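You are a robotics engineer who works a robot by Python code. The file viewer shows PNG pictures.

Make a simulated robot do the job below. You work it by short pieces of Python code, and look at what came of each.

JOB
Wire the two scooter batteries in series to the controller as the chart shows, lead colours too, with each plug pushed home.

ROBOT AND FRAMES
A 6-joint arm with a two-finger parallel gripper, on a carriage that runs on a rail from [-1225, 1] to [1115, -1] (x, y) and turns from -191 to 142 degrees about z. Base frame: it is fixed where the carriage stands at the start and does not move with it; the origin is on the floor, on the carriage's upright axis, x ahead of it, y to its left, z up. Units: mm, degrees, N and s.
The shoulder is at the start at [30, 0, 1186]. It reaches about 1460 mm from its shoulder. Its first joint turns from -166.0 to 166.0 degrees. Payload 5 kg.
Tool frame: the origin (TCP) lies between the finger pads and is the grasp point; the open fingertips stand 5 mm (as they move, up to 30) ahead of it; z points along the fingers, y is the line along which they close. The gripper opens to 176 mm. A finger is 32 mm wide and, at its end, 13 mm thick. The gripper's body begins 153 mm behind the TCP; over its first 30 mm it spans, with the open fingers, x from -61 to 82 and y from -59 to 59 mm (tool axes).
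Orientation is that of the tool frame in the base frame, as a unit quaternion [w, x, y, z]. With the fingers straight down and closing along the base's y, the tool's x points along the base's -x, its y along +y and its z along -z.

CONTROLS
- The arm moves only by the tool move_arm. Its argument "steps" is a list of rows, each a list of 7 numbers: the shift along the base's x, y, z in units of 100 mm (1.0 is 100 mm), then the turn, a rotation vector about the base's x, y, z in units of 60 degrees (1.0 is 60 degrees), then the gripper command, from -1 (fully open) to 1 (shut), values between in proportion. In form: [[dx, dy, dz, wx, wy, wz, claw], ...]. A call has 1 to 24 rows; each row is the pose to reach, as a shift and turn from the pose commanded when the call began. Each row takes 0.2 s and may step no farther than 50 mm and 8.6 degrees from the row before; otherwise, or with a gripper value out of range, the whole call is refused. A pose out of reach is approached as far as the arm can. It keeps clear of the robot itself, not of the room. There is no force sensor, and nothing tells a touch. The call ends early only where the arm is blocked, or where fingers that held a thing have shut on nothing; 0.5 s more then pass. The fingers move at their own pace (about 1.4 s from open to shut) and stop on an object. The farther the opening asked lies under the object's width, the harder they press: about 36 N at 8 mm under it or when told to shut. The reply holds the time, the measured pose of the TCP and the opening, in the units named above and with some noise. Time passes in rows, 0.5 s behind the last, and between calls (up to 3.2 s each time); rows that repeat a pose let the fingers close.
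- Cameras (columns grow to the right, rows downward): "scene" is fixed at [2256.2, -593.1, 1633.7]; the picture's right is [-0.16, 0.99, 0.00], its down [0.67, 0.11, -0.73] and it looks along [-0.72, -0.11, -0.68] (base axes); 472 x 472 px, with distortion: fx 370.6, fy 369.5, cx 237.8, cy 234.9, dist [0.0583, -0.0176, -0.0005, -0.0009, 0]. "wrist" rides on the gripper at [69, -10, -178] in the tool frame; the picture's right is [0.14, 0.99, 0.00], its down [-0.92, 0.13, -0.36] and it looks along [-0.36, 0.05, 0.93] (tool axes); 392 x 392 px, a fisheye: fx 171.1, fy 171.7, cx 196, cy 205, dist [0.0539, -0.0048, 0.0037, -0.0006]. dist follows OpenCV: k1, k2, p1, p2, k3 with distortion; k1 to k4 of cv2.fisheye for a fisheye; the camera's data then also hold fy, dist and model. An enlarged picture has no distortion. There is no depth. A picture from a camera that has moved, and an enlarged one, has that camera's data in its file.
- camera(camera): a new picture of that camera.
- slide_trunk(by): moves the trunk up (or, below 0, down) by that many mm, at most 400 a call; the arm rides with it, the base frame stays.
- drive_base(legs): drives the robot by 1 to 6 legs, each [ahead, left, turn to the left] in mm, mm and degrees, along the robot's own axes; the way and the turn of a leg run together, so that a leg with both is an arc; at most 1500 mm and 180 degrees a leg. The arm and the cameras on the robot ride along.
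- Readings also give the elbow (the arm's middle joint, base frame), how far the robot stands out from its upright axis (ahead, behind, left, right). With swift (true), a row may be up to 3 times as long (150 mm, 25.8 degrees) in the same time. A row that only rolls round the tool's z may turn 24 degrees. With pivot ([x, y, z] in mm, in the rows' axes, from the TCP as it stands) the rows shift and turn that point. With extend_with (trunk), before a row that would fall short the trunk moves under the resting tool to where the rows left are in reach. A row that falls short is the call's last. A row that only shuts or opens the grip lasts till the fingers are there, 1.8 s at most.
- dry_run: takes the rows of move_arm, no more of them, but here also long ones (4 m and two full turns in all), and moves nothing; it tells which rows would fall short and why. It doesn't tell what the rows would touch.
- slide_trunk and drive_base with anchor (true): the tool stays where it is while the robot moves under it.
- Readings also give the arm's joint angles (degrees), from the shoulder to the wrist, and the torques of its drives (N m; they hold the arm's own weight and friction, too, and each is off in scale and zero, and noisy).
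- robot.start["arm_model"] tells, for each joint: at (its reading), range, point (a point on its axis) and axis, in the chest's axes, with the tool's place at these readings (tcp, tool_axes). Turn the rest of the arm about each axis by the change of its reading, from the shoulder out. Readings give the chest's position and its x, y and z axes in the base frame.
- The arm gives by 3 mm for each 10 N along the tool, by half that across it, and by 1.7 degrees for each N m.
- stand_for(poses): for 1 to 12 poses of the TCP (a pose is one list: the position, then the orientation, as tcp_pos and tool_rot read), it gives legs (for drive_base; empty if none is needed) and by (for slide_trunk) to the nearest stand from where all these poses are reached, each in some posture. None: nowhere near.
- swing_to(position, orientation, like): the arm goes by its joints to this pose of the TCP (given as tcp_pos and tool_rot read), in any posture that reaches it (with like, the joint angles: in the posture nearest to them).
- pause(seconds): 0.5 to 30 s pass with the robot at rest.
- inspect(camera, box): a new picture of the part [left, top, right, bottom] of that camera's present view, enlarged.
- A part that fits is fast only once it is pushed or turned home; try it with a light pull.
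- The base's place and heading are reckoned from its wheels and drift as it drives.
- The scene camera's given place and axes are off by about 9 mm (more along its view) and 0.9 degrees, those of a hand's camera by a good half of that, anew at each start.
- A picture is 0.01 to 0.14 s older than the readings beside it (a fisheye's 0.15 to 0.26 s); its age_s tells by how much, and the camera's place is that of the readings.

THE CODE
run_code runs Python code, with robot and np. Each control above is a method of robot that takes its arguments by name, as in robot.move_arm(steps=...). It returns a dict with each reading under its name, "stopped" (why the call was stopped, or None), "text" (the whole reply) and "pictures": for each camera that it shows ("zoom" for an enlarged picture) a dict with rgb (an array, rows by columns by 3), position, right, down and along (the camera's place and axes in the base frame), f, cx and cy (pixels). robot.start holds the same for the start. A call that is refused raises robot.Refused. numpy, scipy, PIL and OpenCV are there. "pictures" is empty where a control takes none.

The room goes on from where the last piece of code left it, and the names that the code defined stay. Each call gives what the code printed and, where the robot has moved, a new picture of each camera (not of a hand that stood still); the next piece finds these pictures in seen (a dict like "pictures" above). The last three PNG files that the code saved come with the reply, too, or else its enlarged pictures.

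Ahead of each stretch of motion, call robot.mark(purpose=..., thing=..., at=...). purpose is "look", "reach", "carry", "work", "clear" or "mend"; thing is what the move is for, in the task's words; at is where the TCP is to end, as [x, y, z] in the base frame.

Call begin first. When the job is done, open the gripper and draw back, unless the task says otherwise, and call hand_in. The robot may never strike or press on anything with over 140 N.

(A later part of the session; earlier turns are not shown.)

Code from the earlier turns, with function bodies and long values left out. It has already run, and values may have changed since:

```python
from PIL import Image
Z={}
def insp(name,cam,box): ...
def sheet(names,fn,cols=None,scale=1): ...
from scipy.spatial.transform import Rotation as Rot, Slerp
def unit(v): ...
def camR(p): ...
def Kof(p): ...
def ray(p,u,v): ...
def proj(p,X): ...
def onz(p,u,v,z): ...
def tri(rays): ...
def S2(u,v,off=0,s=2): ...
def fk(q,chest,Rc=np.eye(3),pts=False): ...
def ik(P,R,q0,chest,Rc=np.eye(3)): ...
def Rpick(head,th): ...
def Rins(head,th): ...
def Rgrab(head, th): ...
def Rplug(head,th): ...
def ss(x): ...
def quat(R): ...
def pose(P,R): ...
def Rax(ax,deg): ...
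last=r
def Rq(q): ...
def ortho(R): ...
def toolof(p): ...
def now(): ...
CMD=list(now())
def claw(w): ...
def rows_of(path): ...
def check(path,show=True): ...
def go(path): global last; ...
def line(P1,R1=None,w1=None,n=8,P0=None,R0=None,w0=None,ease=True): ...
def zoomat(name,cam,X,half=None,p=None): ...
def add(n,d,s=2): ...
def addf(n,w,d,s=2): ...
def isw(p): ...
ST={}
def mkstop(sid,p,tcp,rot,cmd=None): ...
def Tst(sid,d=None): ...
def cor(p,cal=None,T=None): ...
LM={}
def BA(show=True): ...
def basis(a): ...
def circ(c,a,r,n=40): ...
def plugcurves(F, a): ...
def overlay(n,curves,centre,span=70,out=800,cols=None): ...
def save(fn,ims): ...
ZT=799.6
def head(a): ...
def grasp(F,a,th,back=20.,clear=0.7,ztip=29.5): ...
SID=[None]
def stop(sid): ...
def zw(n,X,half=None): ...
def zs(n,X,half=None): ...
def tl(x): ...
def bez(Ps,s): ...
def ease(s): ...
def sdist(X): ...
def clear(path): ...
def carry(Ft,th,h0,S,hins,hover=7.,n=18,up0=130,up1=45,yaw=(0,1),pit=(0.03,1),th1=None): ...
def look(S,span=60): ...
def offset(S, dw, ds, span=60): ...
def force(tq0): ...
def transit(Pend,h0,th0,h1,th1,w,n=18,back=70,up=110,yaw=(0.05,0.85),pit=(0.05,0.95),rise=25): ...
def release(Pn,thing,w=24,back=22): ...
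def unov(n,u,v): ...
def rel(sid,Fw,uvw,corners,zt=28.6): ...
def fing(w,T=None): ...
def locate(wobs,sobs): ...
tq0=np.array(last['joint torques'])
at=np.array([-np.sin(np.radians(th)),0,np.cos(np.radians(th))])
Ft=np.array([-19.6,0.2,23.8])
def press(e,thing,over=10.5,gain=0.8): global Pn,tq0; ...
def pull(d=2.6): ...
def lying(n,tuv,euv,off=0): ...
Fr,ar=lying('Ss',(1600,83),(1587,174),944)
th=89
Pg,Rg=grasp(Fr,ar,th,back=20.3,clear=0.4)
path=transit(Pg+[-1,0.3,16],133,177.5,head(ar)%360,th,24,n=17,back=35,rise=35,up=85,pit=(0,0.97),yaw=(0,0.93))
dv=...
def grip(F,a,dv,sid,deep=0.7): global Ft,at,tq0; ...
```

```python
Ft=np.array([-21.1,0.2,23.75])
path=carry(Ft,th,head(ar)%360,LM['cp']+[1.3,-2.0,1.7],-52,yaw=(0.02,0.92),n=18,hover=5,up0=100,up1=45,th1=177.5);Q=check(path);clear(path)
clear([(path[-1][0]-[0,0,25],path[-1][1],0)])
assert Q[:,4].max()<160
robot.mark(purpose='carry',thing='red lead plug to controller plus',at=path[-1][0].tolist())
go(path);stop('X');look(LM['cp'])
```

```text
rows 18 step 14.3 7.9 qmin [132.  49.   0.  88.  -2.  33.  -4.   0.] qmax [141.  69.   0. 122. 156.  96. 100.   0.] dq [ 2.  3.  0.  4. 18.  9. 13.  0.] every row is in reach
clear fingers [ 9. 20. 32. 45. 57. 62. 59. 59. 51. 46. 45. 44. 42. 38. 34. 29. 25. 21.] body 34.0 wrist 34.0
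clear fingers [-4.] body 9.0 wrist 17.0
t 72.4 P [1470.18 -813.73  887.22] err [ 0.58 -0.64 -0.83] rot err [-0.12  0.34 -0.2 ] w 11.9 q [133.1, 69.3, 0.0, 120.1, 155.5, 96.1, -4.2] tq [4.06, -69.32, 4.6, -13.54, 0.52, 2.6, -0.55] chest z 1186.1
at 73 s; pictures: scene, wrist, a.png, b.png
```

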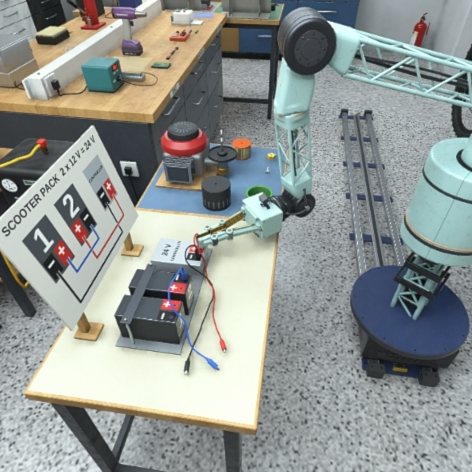

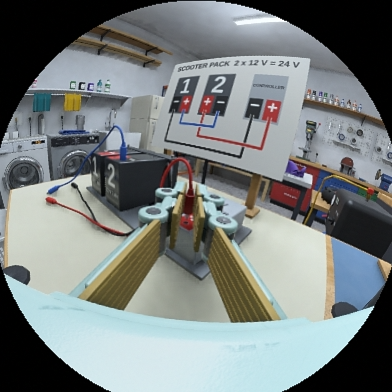

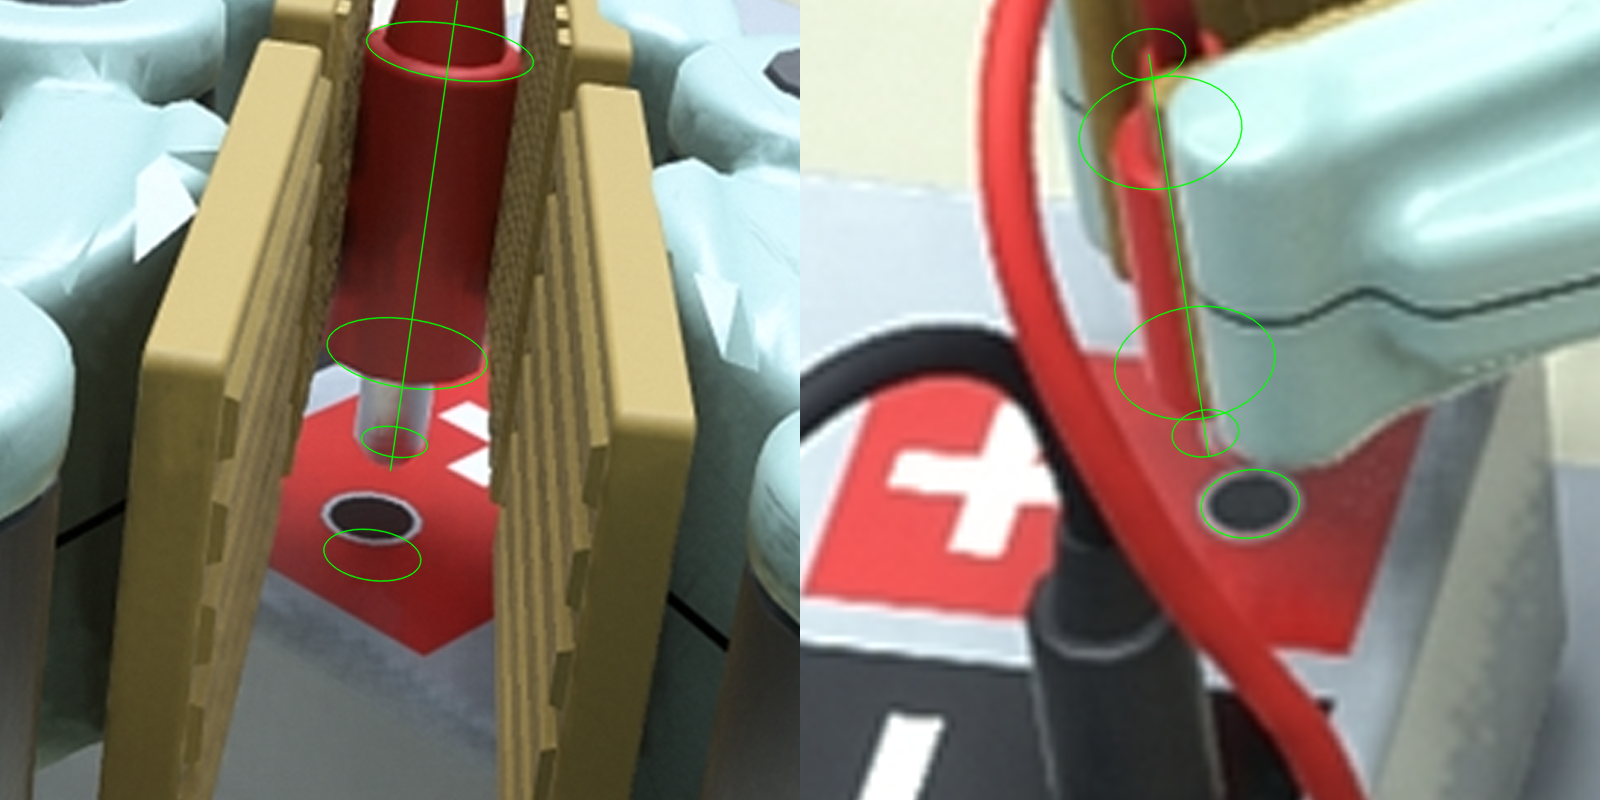

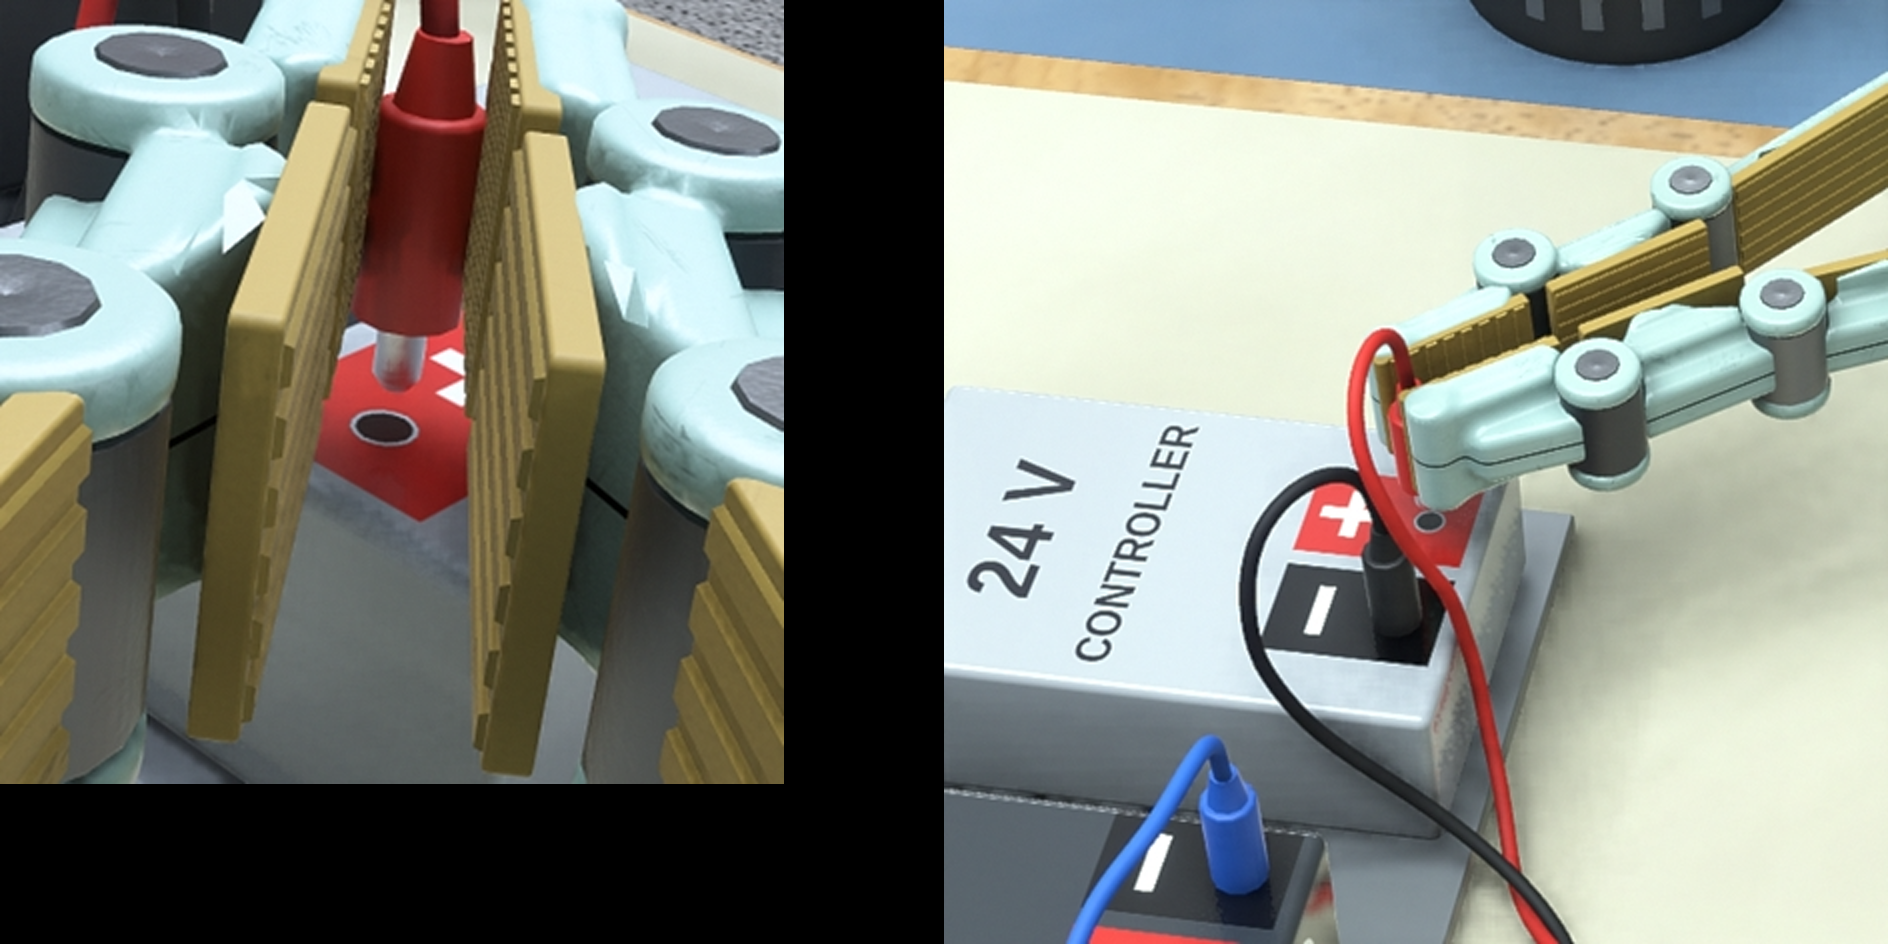

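```python
e,dl=offset(LM['cp'],(-2,33),(30,-1))
def recheck():
    s=SID[0];P,R=Tst(s);Fw=P+R@Ft+dl
    save('a.png',[overlay(s+'s',plugcurves(Fw,R@at),Fw,45,800)])
recheck()
```

```text
shift [-1.72  1.83 -1.38] res px [ 0.83 -0.74  0.55  0.83] tip - socket [-0.43 -0.58  4.5 ] tool vs cmd [-1.33  1.34 -2.17] axis [ -1.23   1.04 -57.28]
at 73 s; pictures: a.png
```

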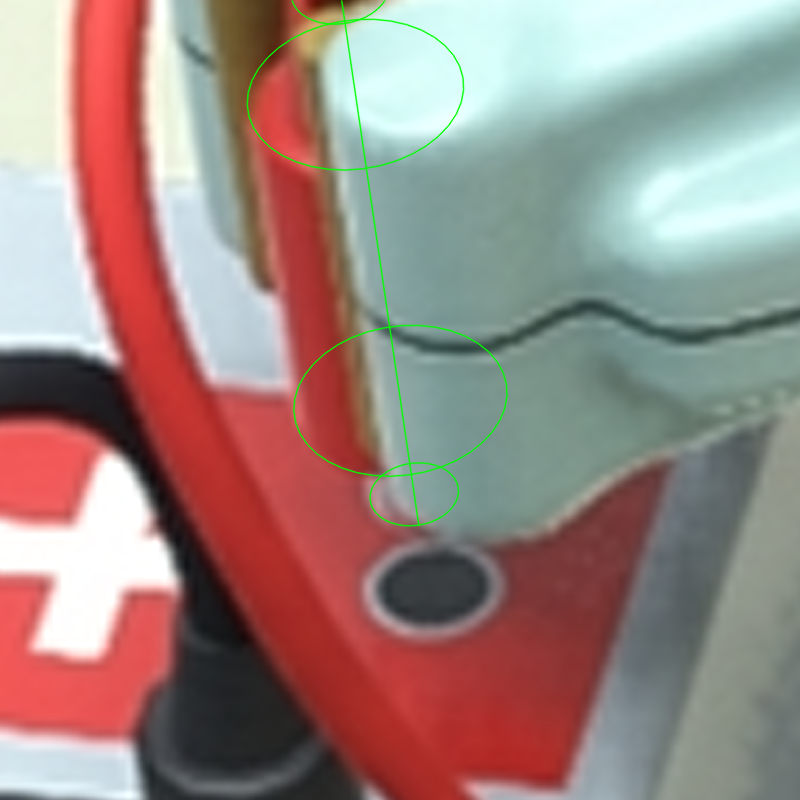

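```python
press(e,'push red plug home in controller plus');stop('Y');f=force(tq0);look(LM['cp'])
```

```text
t 74.9 P [1469.68 -812.05  870.68] err [-0.26  0.57  7.64] rot err [-1.21 -0.87 -0.04] w 11.9 q [133.2, 71.7, 0.0, 118.6, 155.2, 98.4, -4.4] tq [2.51, -48.93, 4.1, -3.91, 1.08, -4.12, -0.75] chest z 1185.7
force on plug [ 4.61 -6.22 18.5 ]
at 75 s; pictures: scene, wrist, a.png, b.png
```

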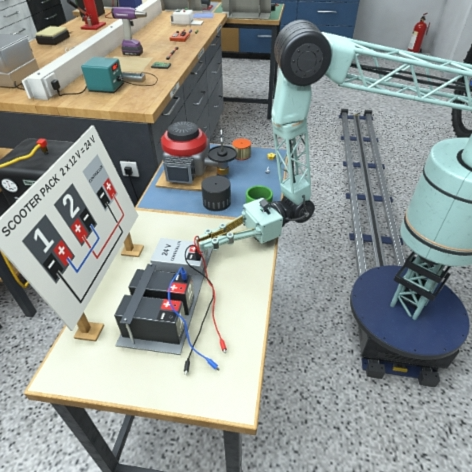

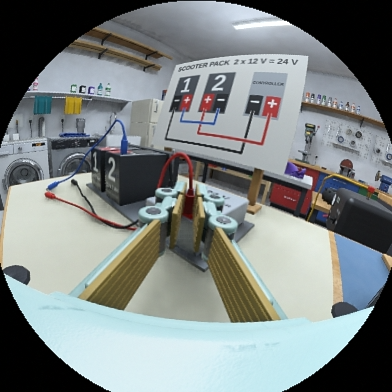

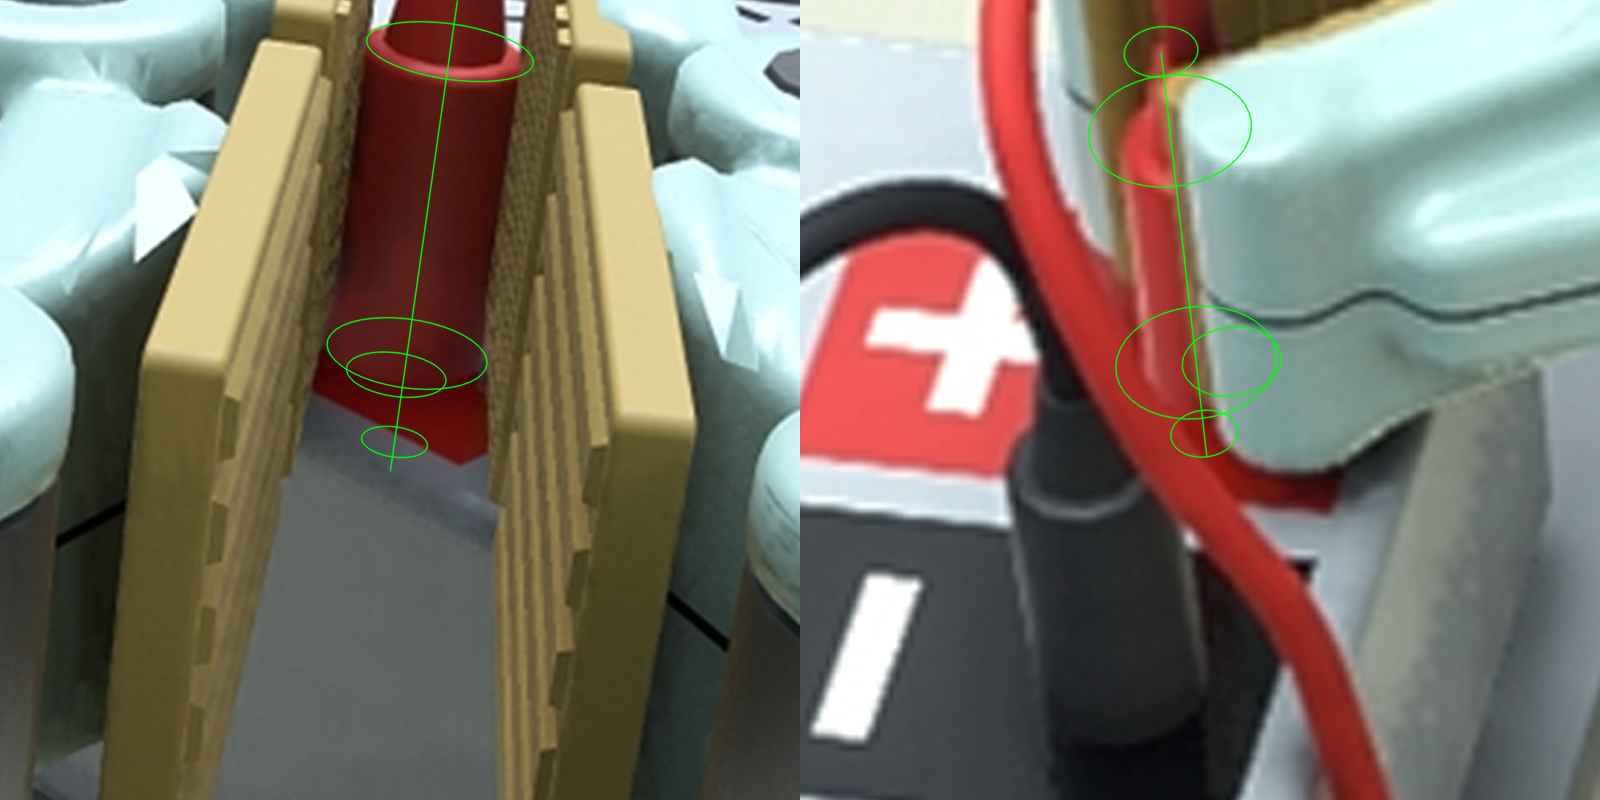

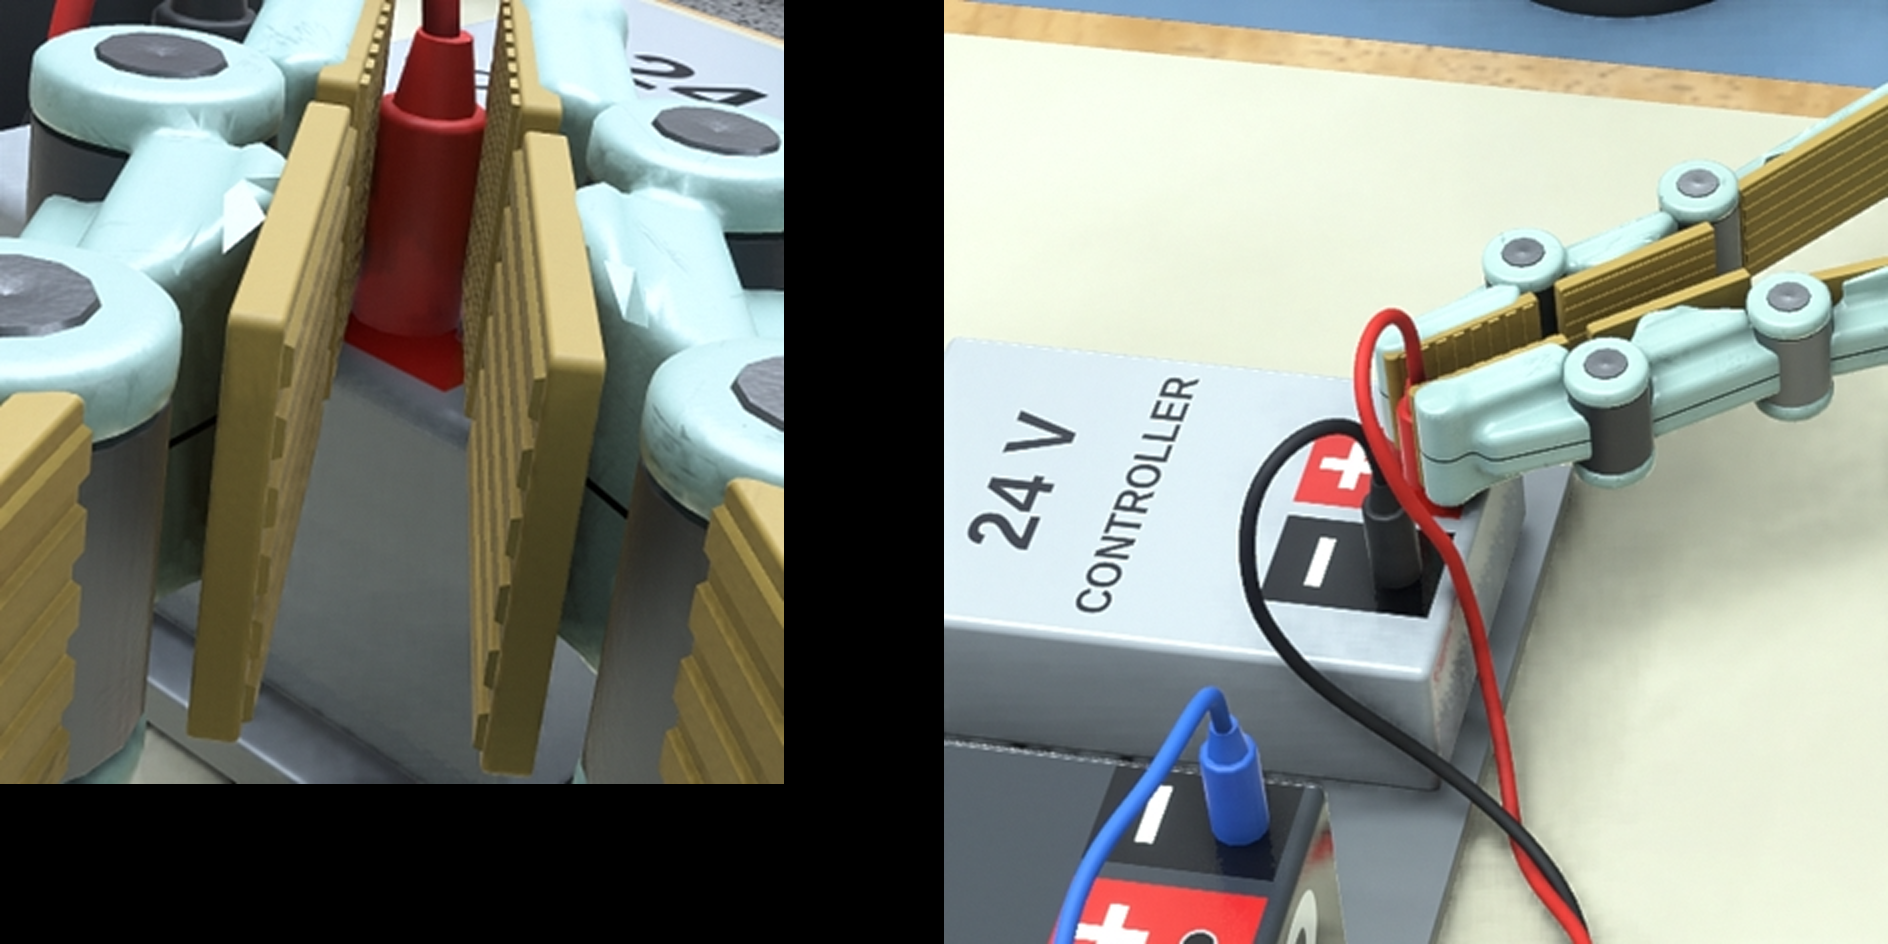

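```python
pull(2.8);stop('Z');f=force(tq0);look(LM['cp'])
zw('n',[1800,-740,810]);zs('ns',[1800,-750,810]);zw('b',[1700,-835,920]);zs('bs',[1700,-835,900])
sheet(['Zn','Zns'],'b.png',2,2);sheet(['Zb','Zbs'],'c.png',2,2)
```

```text
t 76.0 P [1470.62 -811.76  872.69] err [ 0.68  0.86 -3.66] rot err [ 0.28  0.3  -0.13] w 11.9 q [133.1, 70.4, 0.0, 119.5, 155.5, 96.2, -4.2] tq [3.06, -76.15, 4.25, -13.56, -0.08, 4.41, -0.58] chest z 1185.5
force on plug [-0.32 -1.73 -5.53]
at 76 s; pictures: scene, wrist, a.png, b.png, c.png
```

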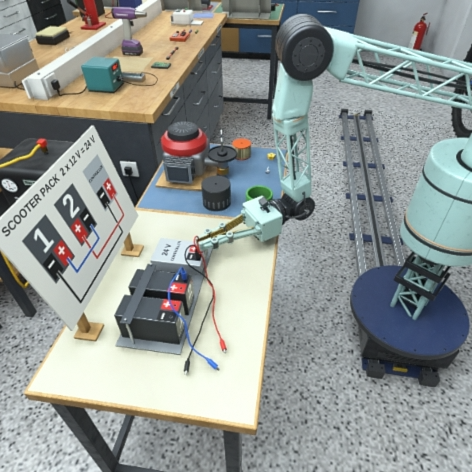

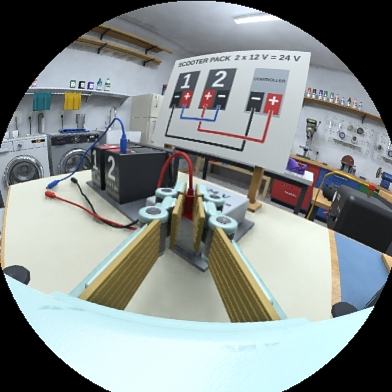

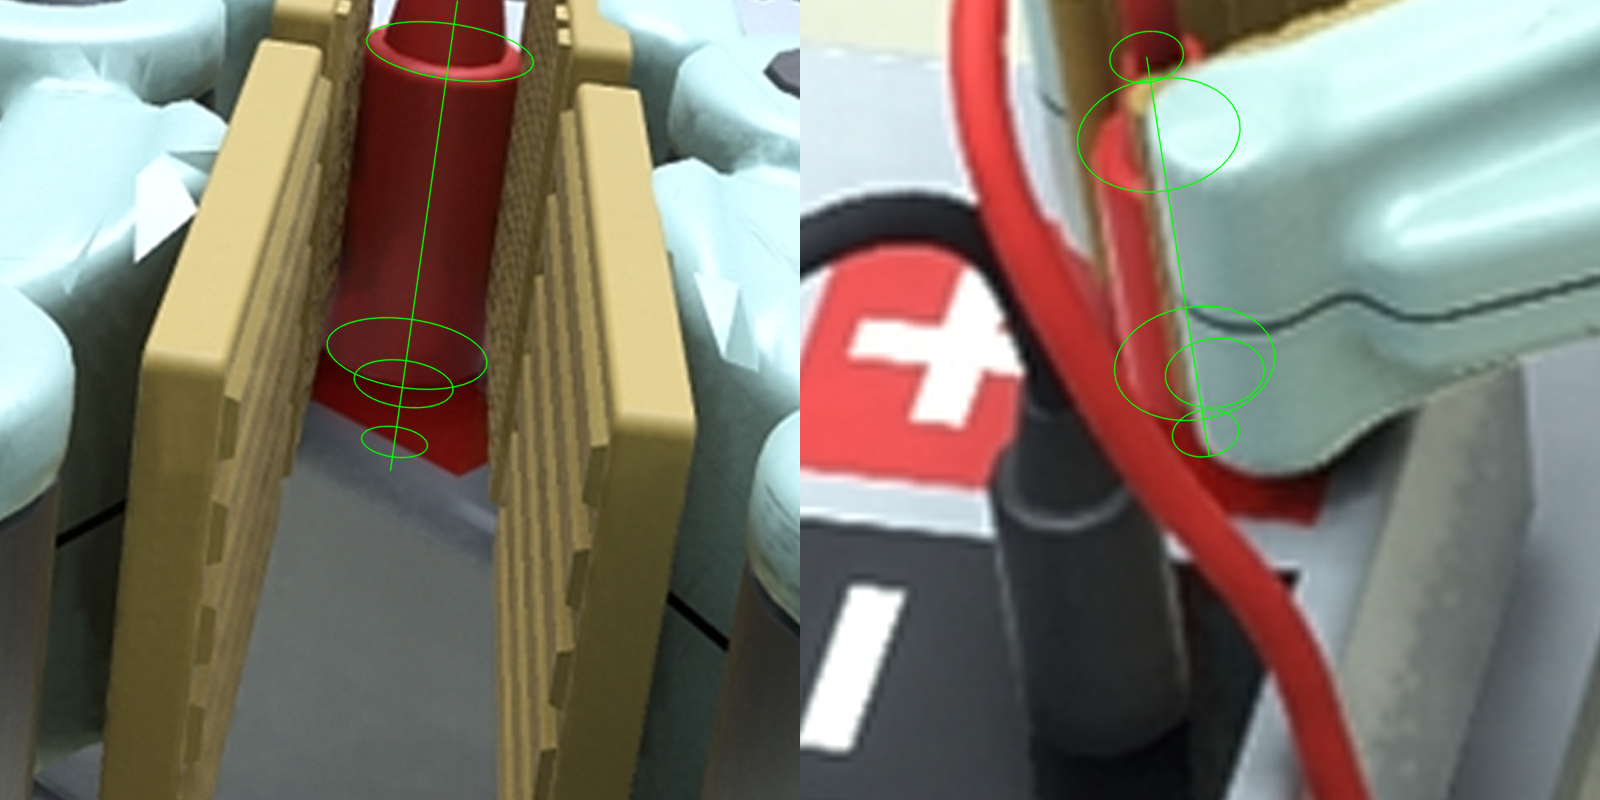

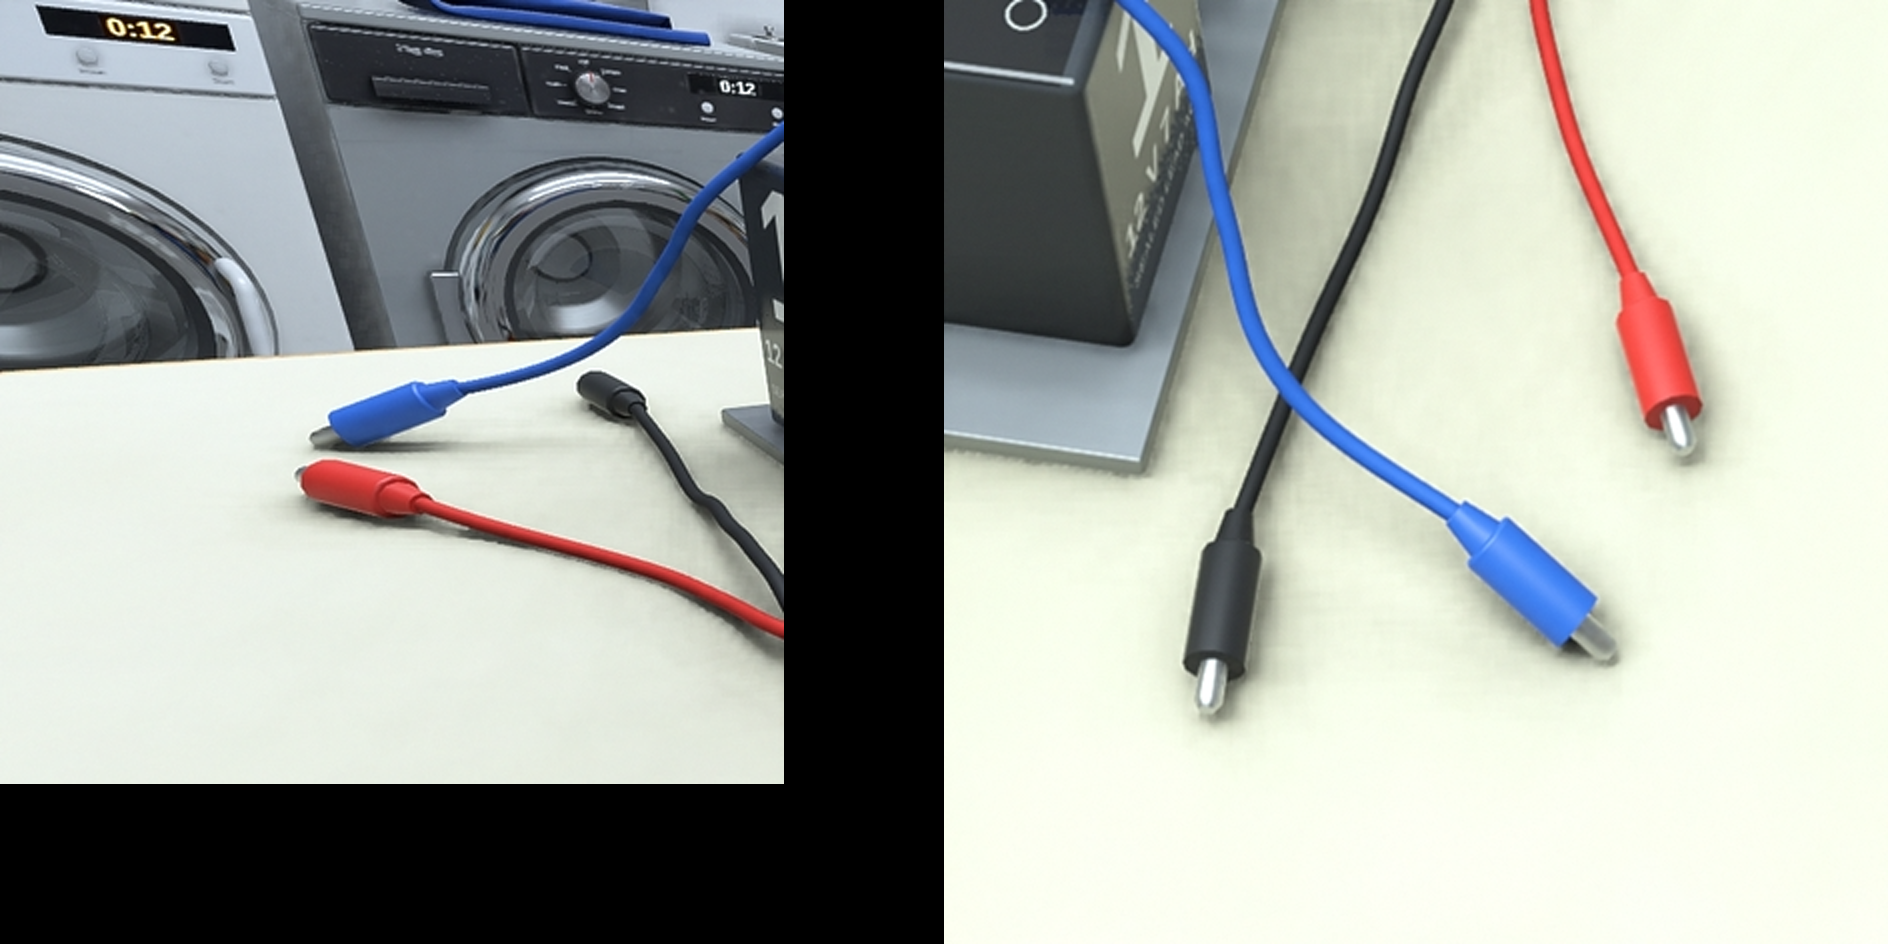

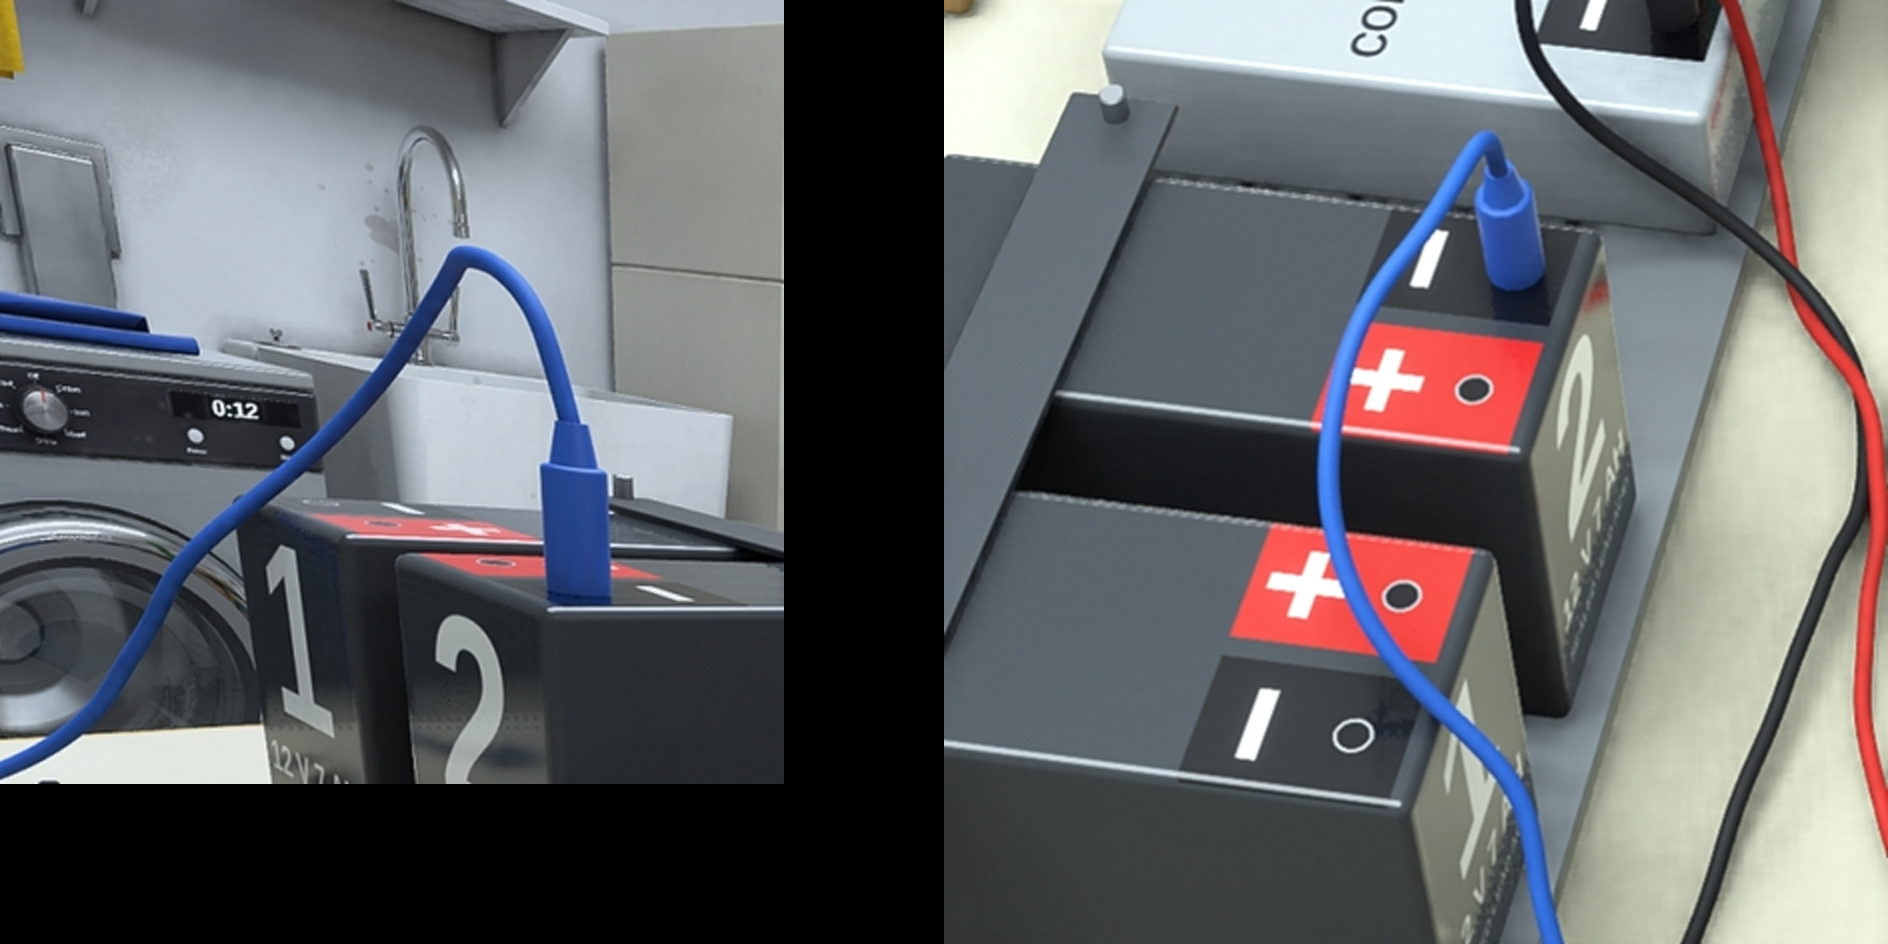

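```python
ST['Z']['d']=np.r_[LM['cp']-tl(Ft),0,0,0];print(ST['Z']['d'])
t,r1=tri([ray(cor(Z['Zn']),*S2(319,438)),ray(cor(Z['Zns']),*S2(1604,647,944))])
e_,r2=tri([ray(cor(Z['Zn']),*S2(458,388)),ray(cor(Z['Zns']),*S2(1456,514,944))])
rt,r3=tri([ray(cor(Z['Zn']),*S2(423,503)),ray(cor(Z['Zns']),*S2(1632,281,944))])
ab=unit(t-e_);print(t,e_,r1,r2,np.linalg.norm(t-e_),head(ab),np.degrees(np.arcsin(ab[2])),'red entry',rt,r3)
t2=onz(cor(Z['Zns']),*S2(1604,647,944),802.4);Fb=t2-ab*7.3;print(Fb)
save('a.png',[overlay(n,plugcurves(Fb,ab),Fb-ab*10,60,800) for n in ['Zn','Zns']])
def grasp_t(F,a,th,margin=4.0,clr=1.2):
    R=Rgrab(head(a),th);ah=unit(a*[1,1,0]);zc=ZT+clr
    d=(margin+(zc-F[2])*a[2])/(a@ah);C=F-d*ah;C[2]=zc
    return C-R@[-16,0,29.5],R
th=94;Pg,Rg=grasp_t(Fb,ab,th);print(Pg,Rg.T@(Fb-Pg),Rg.T@ab)
def ramp(n,k=3):
    v=np.minimum(1,np.minimum(np.arange(1,n+1),np.arange(n,0,-1))/k);return np.cumsum(v)/v.sum()
tp=np.array([0,0,29.5]);Rn=CMD[1];Pn2=Pn+[0,0,0.2]
T0=Pn2+Rn@tp;T1=Pg+[0,0,26]+Rg@tp;bk=-unit(Rn[:,2]*[1,1,0]);full=[]
for s in ramp(42):
    so=np.clip((s-0.02)/0.96,0,1);h=128+(head(ab)+360-128)*so;tt=th+(177.5-th)*(1-np.clip(so/0.62,0,1))**1.15
    R=Rgrab(h,tt);T=bez([T0,T0+bk*130+[0,0,50],[1560,-720,960],T1+[-30,10,90],T1+[0,0,45],T1],s);full.append((T-R@tp,R,24))
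def check2(path):
    q=np.array(last['joint angles']);ch=np.array(last['chest position']);Rc=np.array(last['chest axes']).T;Q=[np.r_[q,0]]
    for P,R,w in path:
        q,e=ik(P,R,q,ch,Rc);Q.append(np.r_[q,e])
    pp=[(CMD[0],CMD[1],0)]+list(path)
    print('step',max(np.linalg.norm(a[0]-b[0]) for a,b in zip(pp,pp[1:])),max(np.degrees(Rot.from_matrix(a[1]@b[1].T).magnitude()) for a,b in zip(pp,pp[1:])))
    return np.array(Q)
Q=check2(full);clear(full);print(np.c_[Q[1:],[P+R@tp for P,R,w in full]][::2].round(0))
```

```text
[-0.97  1.18 -1.8   0.    0.    0.  ]
[1825.06 -706.28  800.9 ] [1810.56 -738.23  817.29] [np.float64(0.0830346194462088), np.float64(0.08303461944611039)] [np.float64(0.256970256391438), np.float64(0.2569702563915063)] 38.72573563964 65.58939994981297 -25.038444119091913 red entry [1746.56 -716.11  804.68] [np.float64(0.3117135717834638), np.float64(0.31171357178332904)]
[1823.1  -711.99  805.49]
[1814.62 -730.67  831.34] [-22.26   0.    24.36] [-0.93 -0.    0.36]
step 18.122345733195253 8.726734510599501
clear fingers [ 9. 13. 19. 25. 31. 37. 43. 49. 55. 61. 66. 70. 75. 78. 78. 69. 63. 64. 67. 71. 69. 66. 64. 61. 60. 58. 57. 57. 57. 55. 56. 54. 50. 48. 50. 55. 50. 44. 38.
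 33. 29. 27.] body 11.0 wrist 30.0
[[ 133.   70.    0.  120.  155.   97.   -4.    0. 1485. -832.  875.]
 [ 139.   66.    0.  121.  141.   88.   -5.    0. 1474. -812.  885.]
 [ 144.   61.    0.  116.  119.   73.    2.    0. 1470. -793.  896.]
 [ 145.   58.    0.  108.   97.   64.   15.    0. 1475. -777.  905.]
 [ 143.   57.    0.   98.   75.   63.   29.    0. 1487. -764.  913.]
 [ 139.   57.    0.   88.   57.   66.   38.    0. 1506. -753.  919.]
 [ 134.   58.    0.   78.   43.   71.   43.    0. 1531. -745.  923.]
 [ 129.   59.    0.   70.   31.   75.   42.    0. 1558. -739.  926.]
 [ 124.   60.    0.   64.   22.   78.   38.    0. 1589. -734.  926.]
 [ 119.   61.    0.   61.   14.   78.   31.    0. 1620. -731.  924.]
 [ 114.   60.    0.   61.    7.   74.   22.    0. 1652. -729.  921.]
 [ 111.   59.    0.   64.    3.   68.   12.    0. 1682. -728.  915.]
 [ 109.   57.    0.   67.   -0.   61.    0.    0. 1710. -727.  909.]
 [ 107.   58.    0.   65.   -1.   60.  -13.    0. 1736. -727.  901.]
 [ 106.   60.    0.   63.   -2.   61.  -27.    0. 1759. -728.  892.]
 [ 105.   61.    0.   61.   -3.   61.  -41.    0. 1777. -729.  882.]
 [ 104.   62.    0.   60.   -4.   60.  -55.    0. 1792. -730.  872.]
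 [ 103.   63.    0.   59.   -4.   59.  -70.    0. 1803. -731.  861.]
 [ 103.   64.    0.   60.   -5.   57.  -85.    0. 1809. -732.  850.]
 [ 103.   64.    0.   61.   -5.   55. -100.    0. 1813. -732.  839.]
 [ 103.   64.    0.   62.   -5.   53. -109.    0. 1814. -733.  830.]]
at 76 s; pictures: a.png
```

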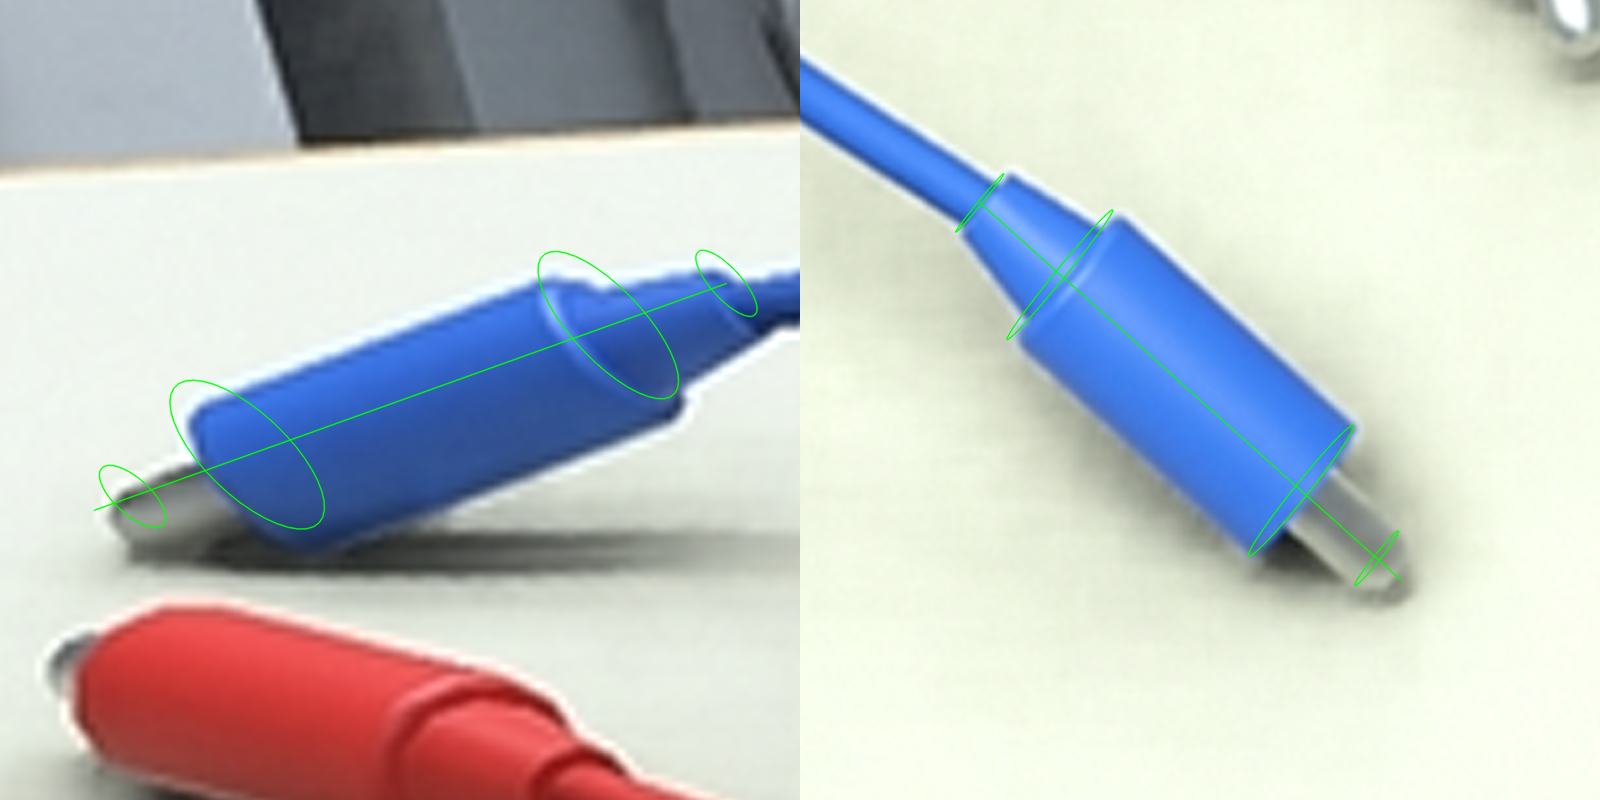

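```python
release(Pn+[0,0,0.1],'red lead plug in controller plus');stop('a')
zw('1',LM['cp']+[0,0,10]);zs('s',LM['cp'])
T0=CMD[0]+CMD[1]@tp;full=[]
for s in ramp(24,3.5):
    so=np.clip((s-0.04)/0.945,0,1);h=128+(head(ab)+360-128)*so;tt=th+(177.5-th)*(1-np.clip(s/0.6,0,1))**1.3
    R=Rgrab(h,tt);T=bez([T0,T0+bk*100+[0,0,65],[1560,-715,955],T1+[-30,20,90],T1+[0,0,45],T1],s);full.append((T-R@tp,R,24))
Q=check2(full);clear(full);print(np.c_[Q[1:],[P+R@tp for P,R,w in full]].round(0));print(robot.dry_run(steps=rows_of(full))['text'])
sheet(['a1','as'],'c.png',2,2)
```

```text
t 77.6 P [1456.82 -794.    880.31] err [0.42 1.29 0.66] rot err [ 0.14  0.32 -0.15] w 23.3 q [133.9, 70.0, 0.0, 122.2, 154.6, 98.2, -5.3] tq [3.89, -68.72, 4.73, -11.11, 0.55, 2.42, -0.45] chest z 1185.7
step 33.396168491006314 16.710623553059456
clear fingers [17. 27. 38. 50. 61. 71. 78. 85. 79. 67. 71. 75. 70. 65. 62. 60. 57. 56. 50. 54. 45. 36. 30. 27.] body 26.0 wrist 54.0
[[ 134.   68.    0.  124.  154.   96.   -5.    0. 1471. -813.  883.]
 [ 134.   65.    0.  126.  155.   90.   -5.    0. 1465. -804.  891.]
 [ 140.   59.    0.  124.  137.   76.   -2.    0. 1463. -790.  901.]
 [ 143.   55.    0.  117.  115.   62.    8.    0. 1466. -777.  911.]
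 [ 143.   53.    0.  109.   91.   55.   22.    0. 1476. -765.  919.]
 [ 140.   52.    0.   99.   69.   55.   36.    0. 1492. -755.  925.]
 [ 136.   53.    0.   90.   52.   59.   44.    0. 1513. -747.  929.]
 [ 132.   54.    0.   81.   38.   64.   47.    0. 1537. -740.  931.]
 [ 127.   55.    0.   75.   28.   68.   46.    0. 1564. -734.  931.]
 [ 122.   56.    0.   70.   19.   69.   42.    0. 1593. -730.  930.]
 [ 118.   57.    0.   68.   12.   69.   35.    0. 1623. -727.  927.]
 [ 114.   57.    0.   68.    7.   66.   27.    0. 1652. -725.  922.]
 [ 111.   56.    0.   69.    3.   62.   17.    0. 1680. -723.  917.]
 [ 109.   56.    0.   69.    0.   59.    5.    0. 1707. -723.  910.]
 [ 107.   58.    0.   67.   -1.   60.   -7.    0. 1731. -723.  903.]
 [ 106.   59.    0.   64.   -2.   60.  -20.    0. 1753. -724.  895.]
 [ 105.   61.    0.   62.   -3.   61.  -33.    0. 1772. -725.  886.]
 [ 104.   62.    0.   60.   -3.   60.  -47.    0. 1787. -727.  876.]
 [ 104.   63.    0.   59.   -4.   60.  -61.    0. 1798. -729.  866.]
 [ 103.   64.    0.   59.   -5.   58.  -75.    0. 1806. -730.  856.]
 [ 103.   64.    0.   60.   -5.   56.  -89.    0. 1811. -731.  846.]
 [ 103.   64.    0.   61.   -5.   54. -101.    0. 1813. -732.  837.]
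 [ 103.   64.    0.   61.   -5.   53. -109.    0. 1814. -733.  831.]
 [ 103.   64.    0.   61.   -5.   53. -109.    0. 1814. -733.  828.]]
would fall short: row 15, 16, 17, 18, 19, 20, 21, 22, 23, 24 (row 15: joint 4 at its end (1 is at the shoulder); short by 15.0 mm and 188.0 degrees; another posture of the arm reaches the last pose; with extend_with the robot looks for a place from which the rows are in reach)
at 78 s; pictures: scene, wrist, c.png
```

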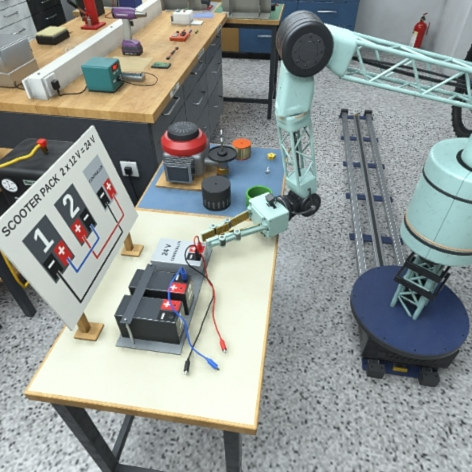

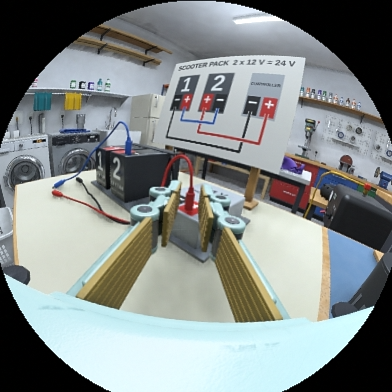

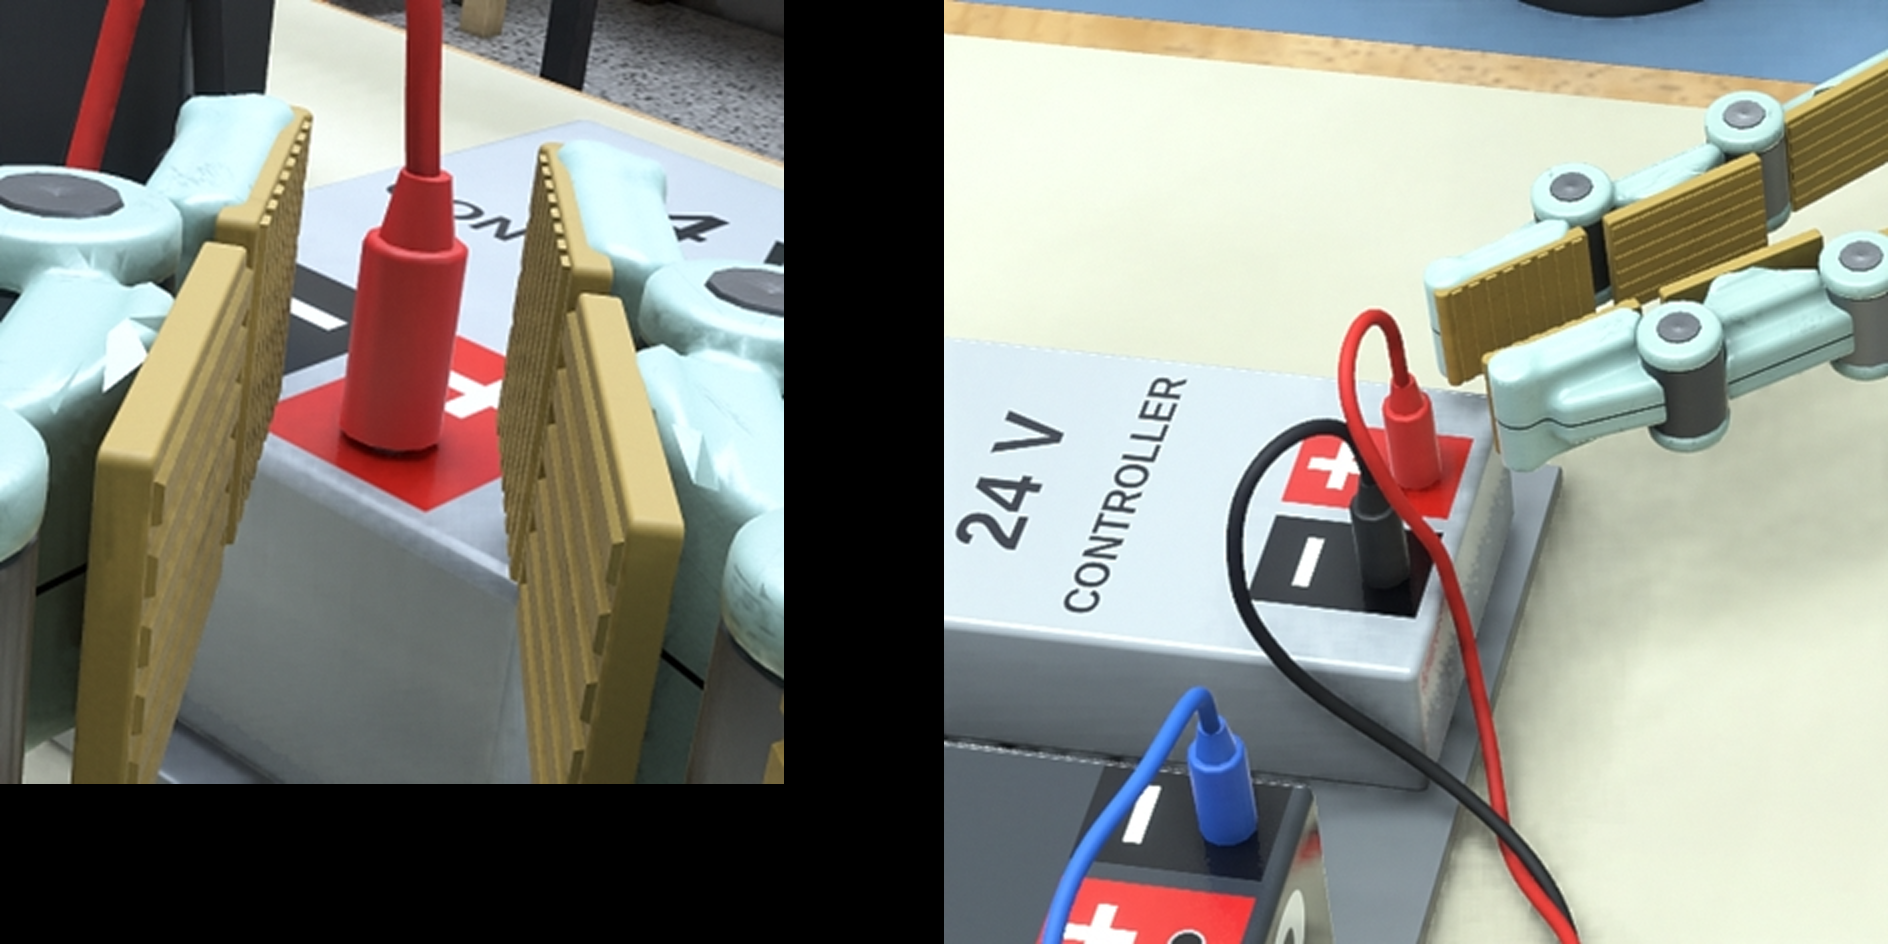

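```python
dn=np.array([0,0,-1.])
rows_=[]
for S,ns in [('cp',['Ys','Zs','as']),('cm',['Ss','Ts','Us']),('s2m',['Is','Ks','Ls'])]:
    rows_.append(np.hstack([overlay(n,plugcurves(LM[S],dn)[:2],LM[S]+[0,0,15],36,560) for n in ns]))
Image.fromarray(np.vstack(rows_)).save('a.png')
save('b.png',[(255*(overlay(n,[],LM[S],24,600)/255.)**0.6).astype(np.uint8) for n,S in [('a1','cp'),('U1','cm'),('L1','s2m')]])
save('c.png',[(255*(overlay(n,[],LM['cp'],24,600)/255.)**0.6).astype(np.uint8) for n in ['Y1','Z1']])
```

```text
at 78 s; pictures: a.png, b.png, c.png
```

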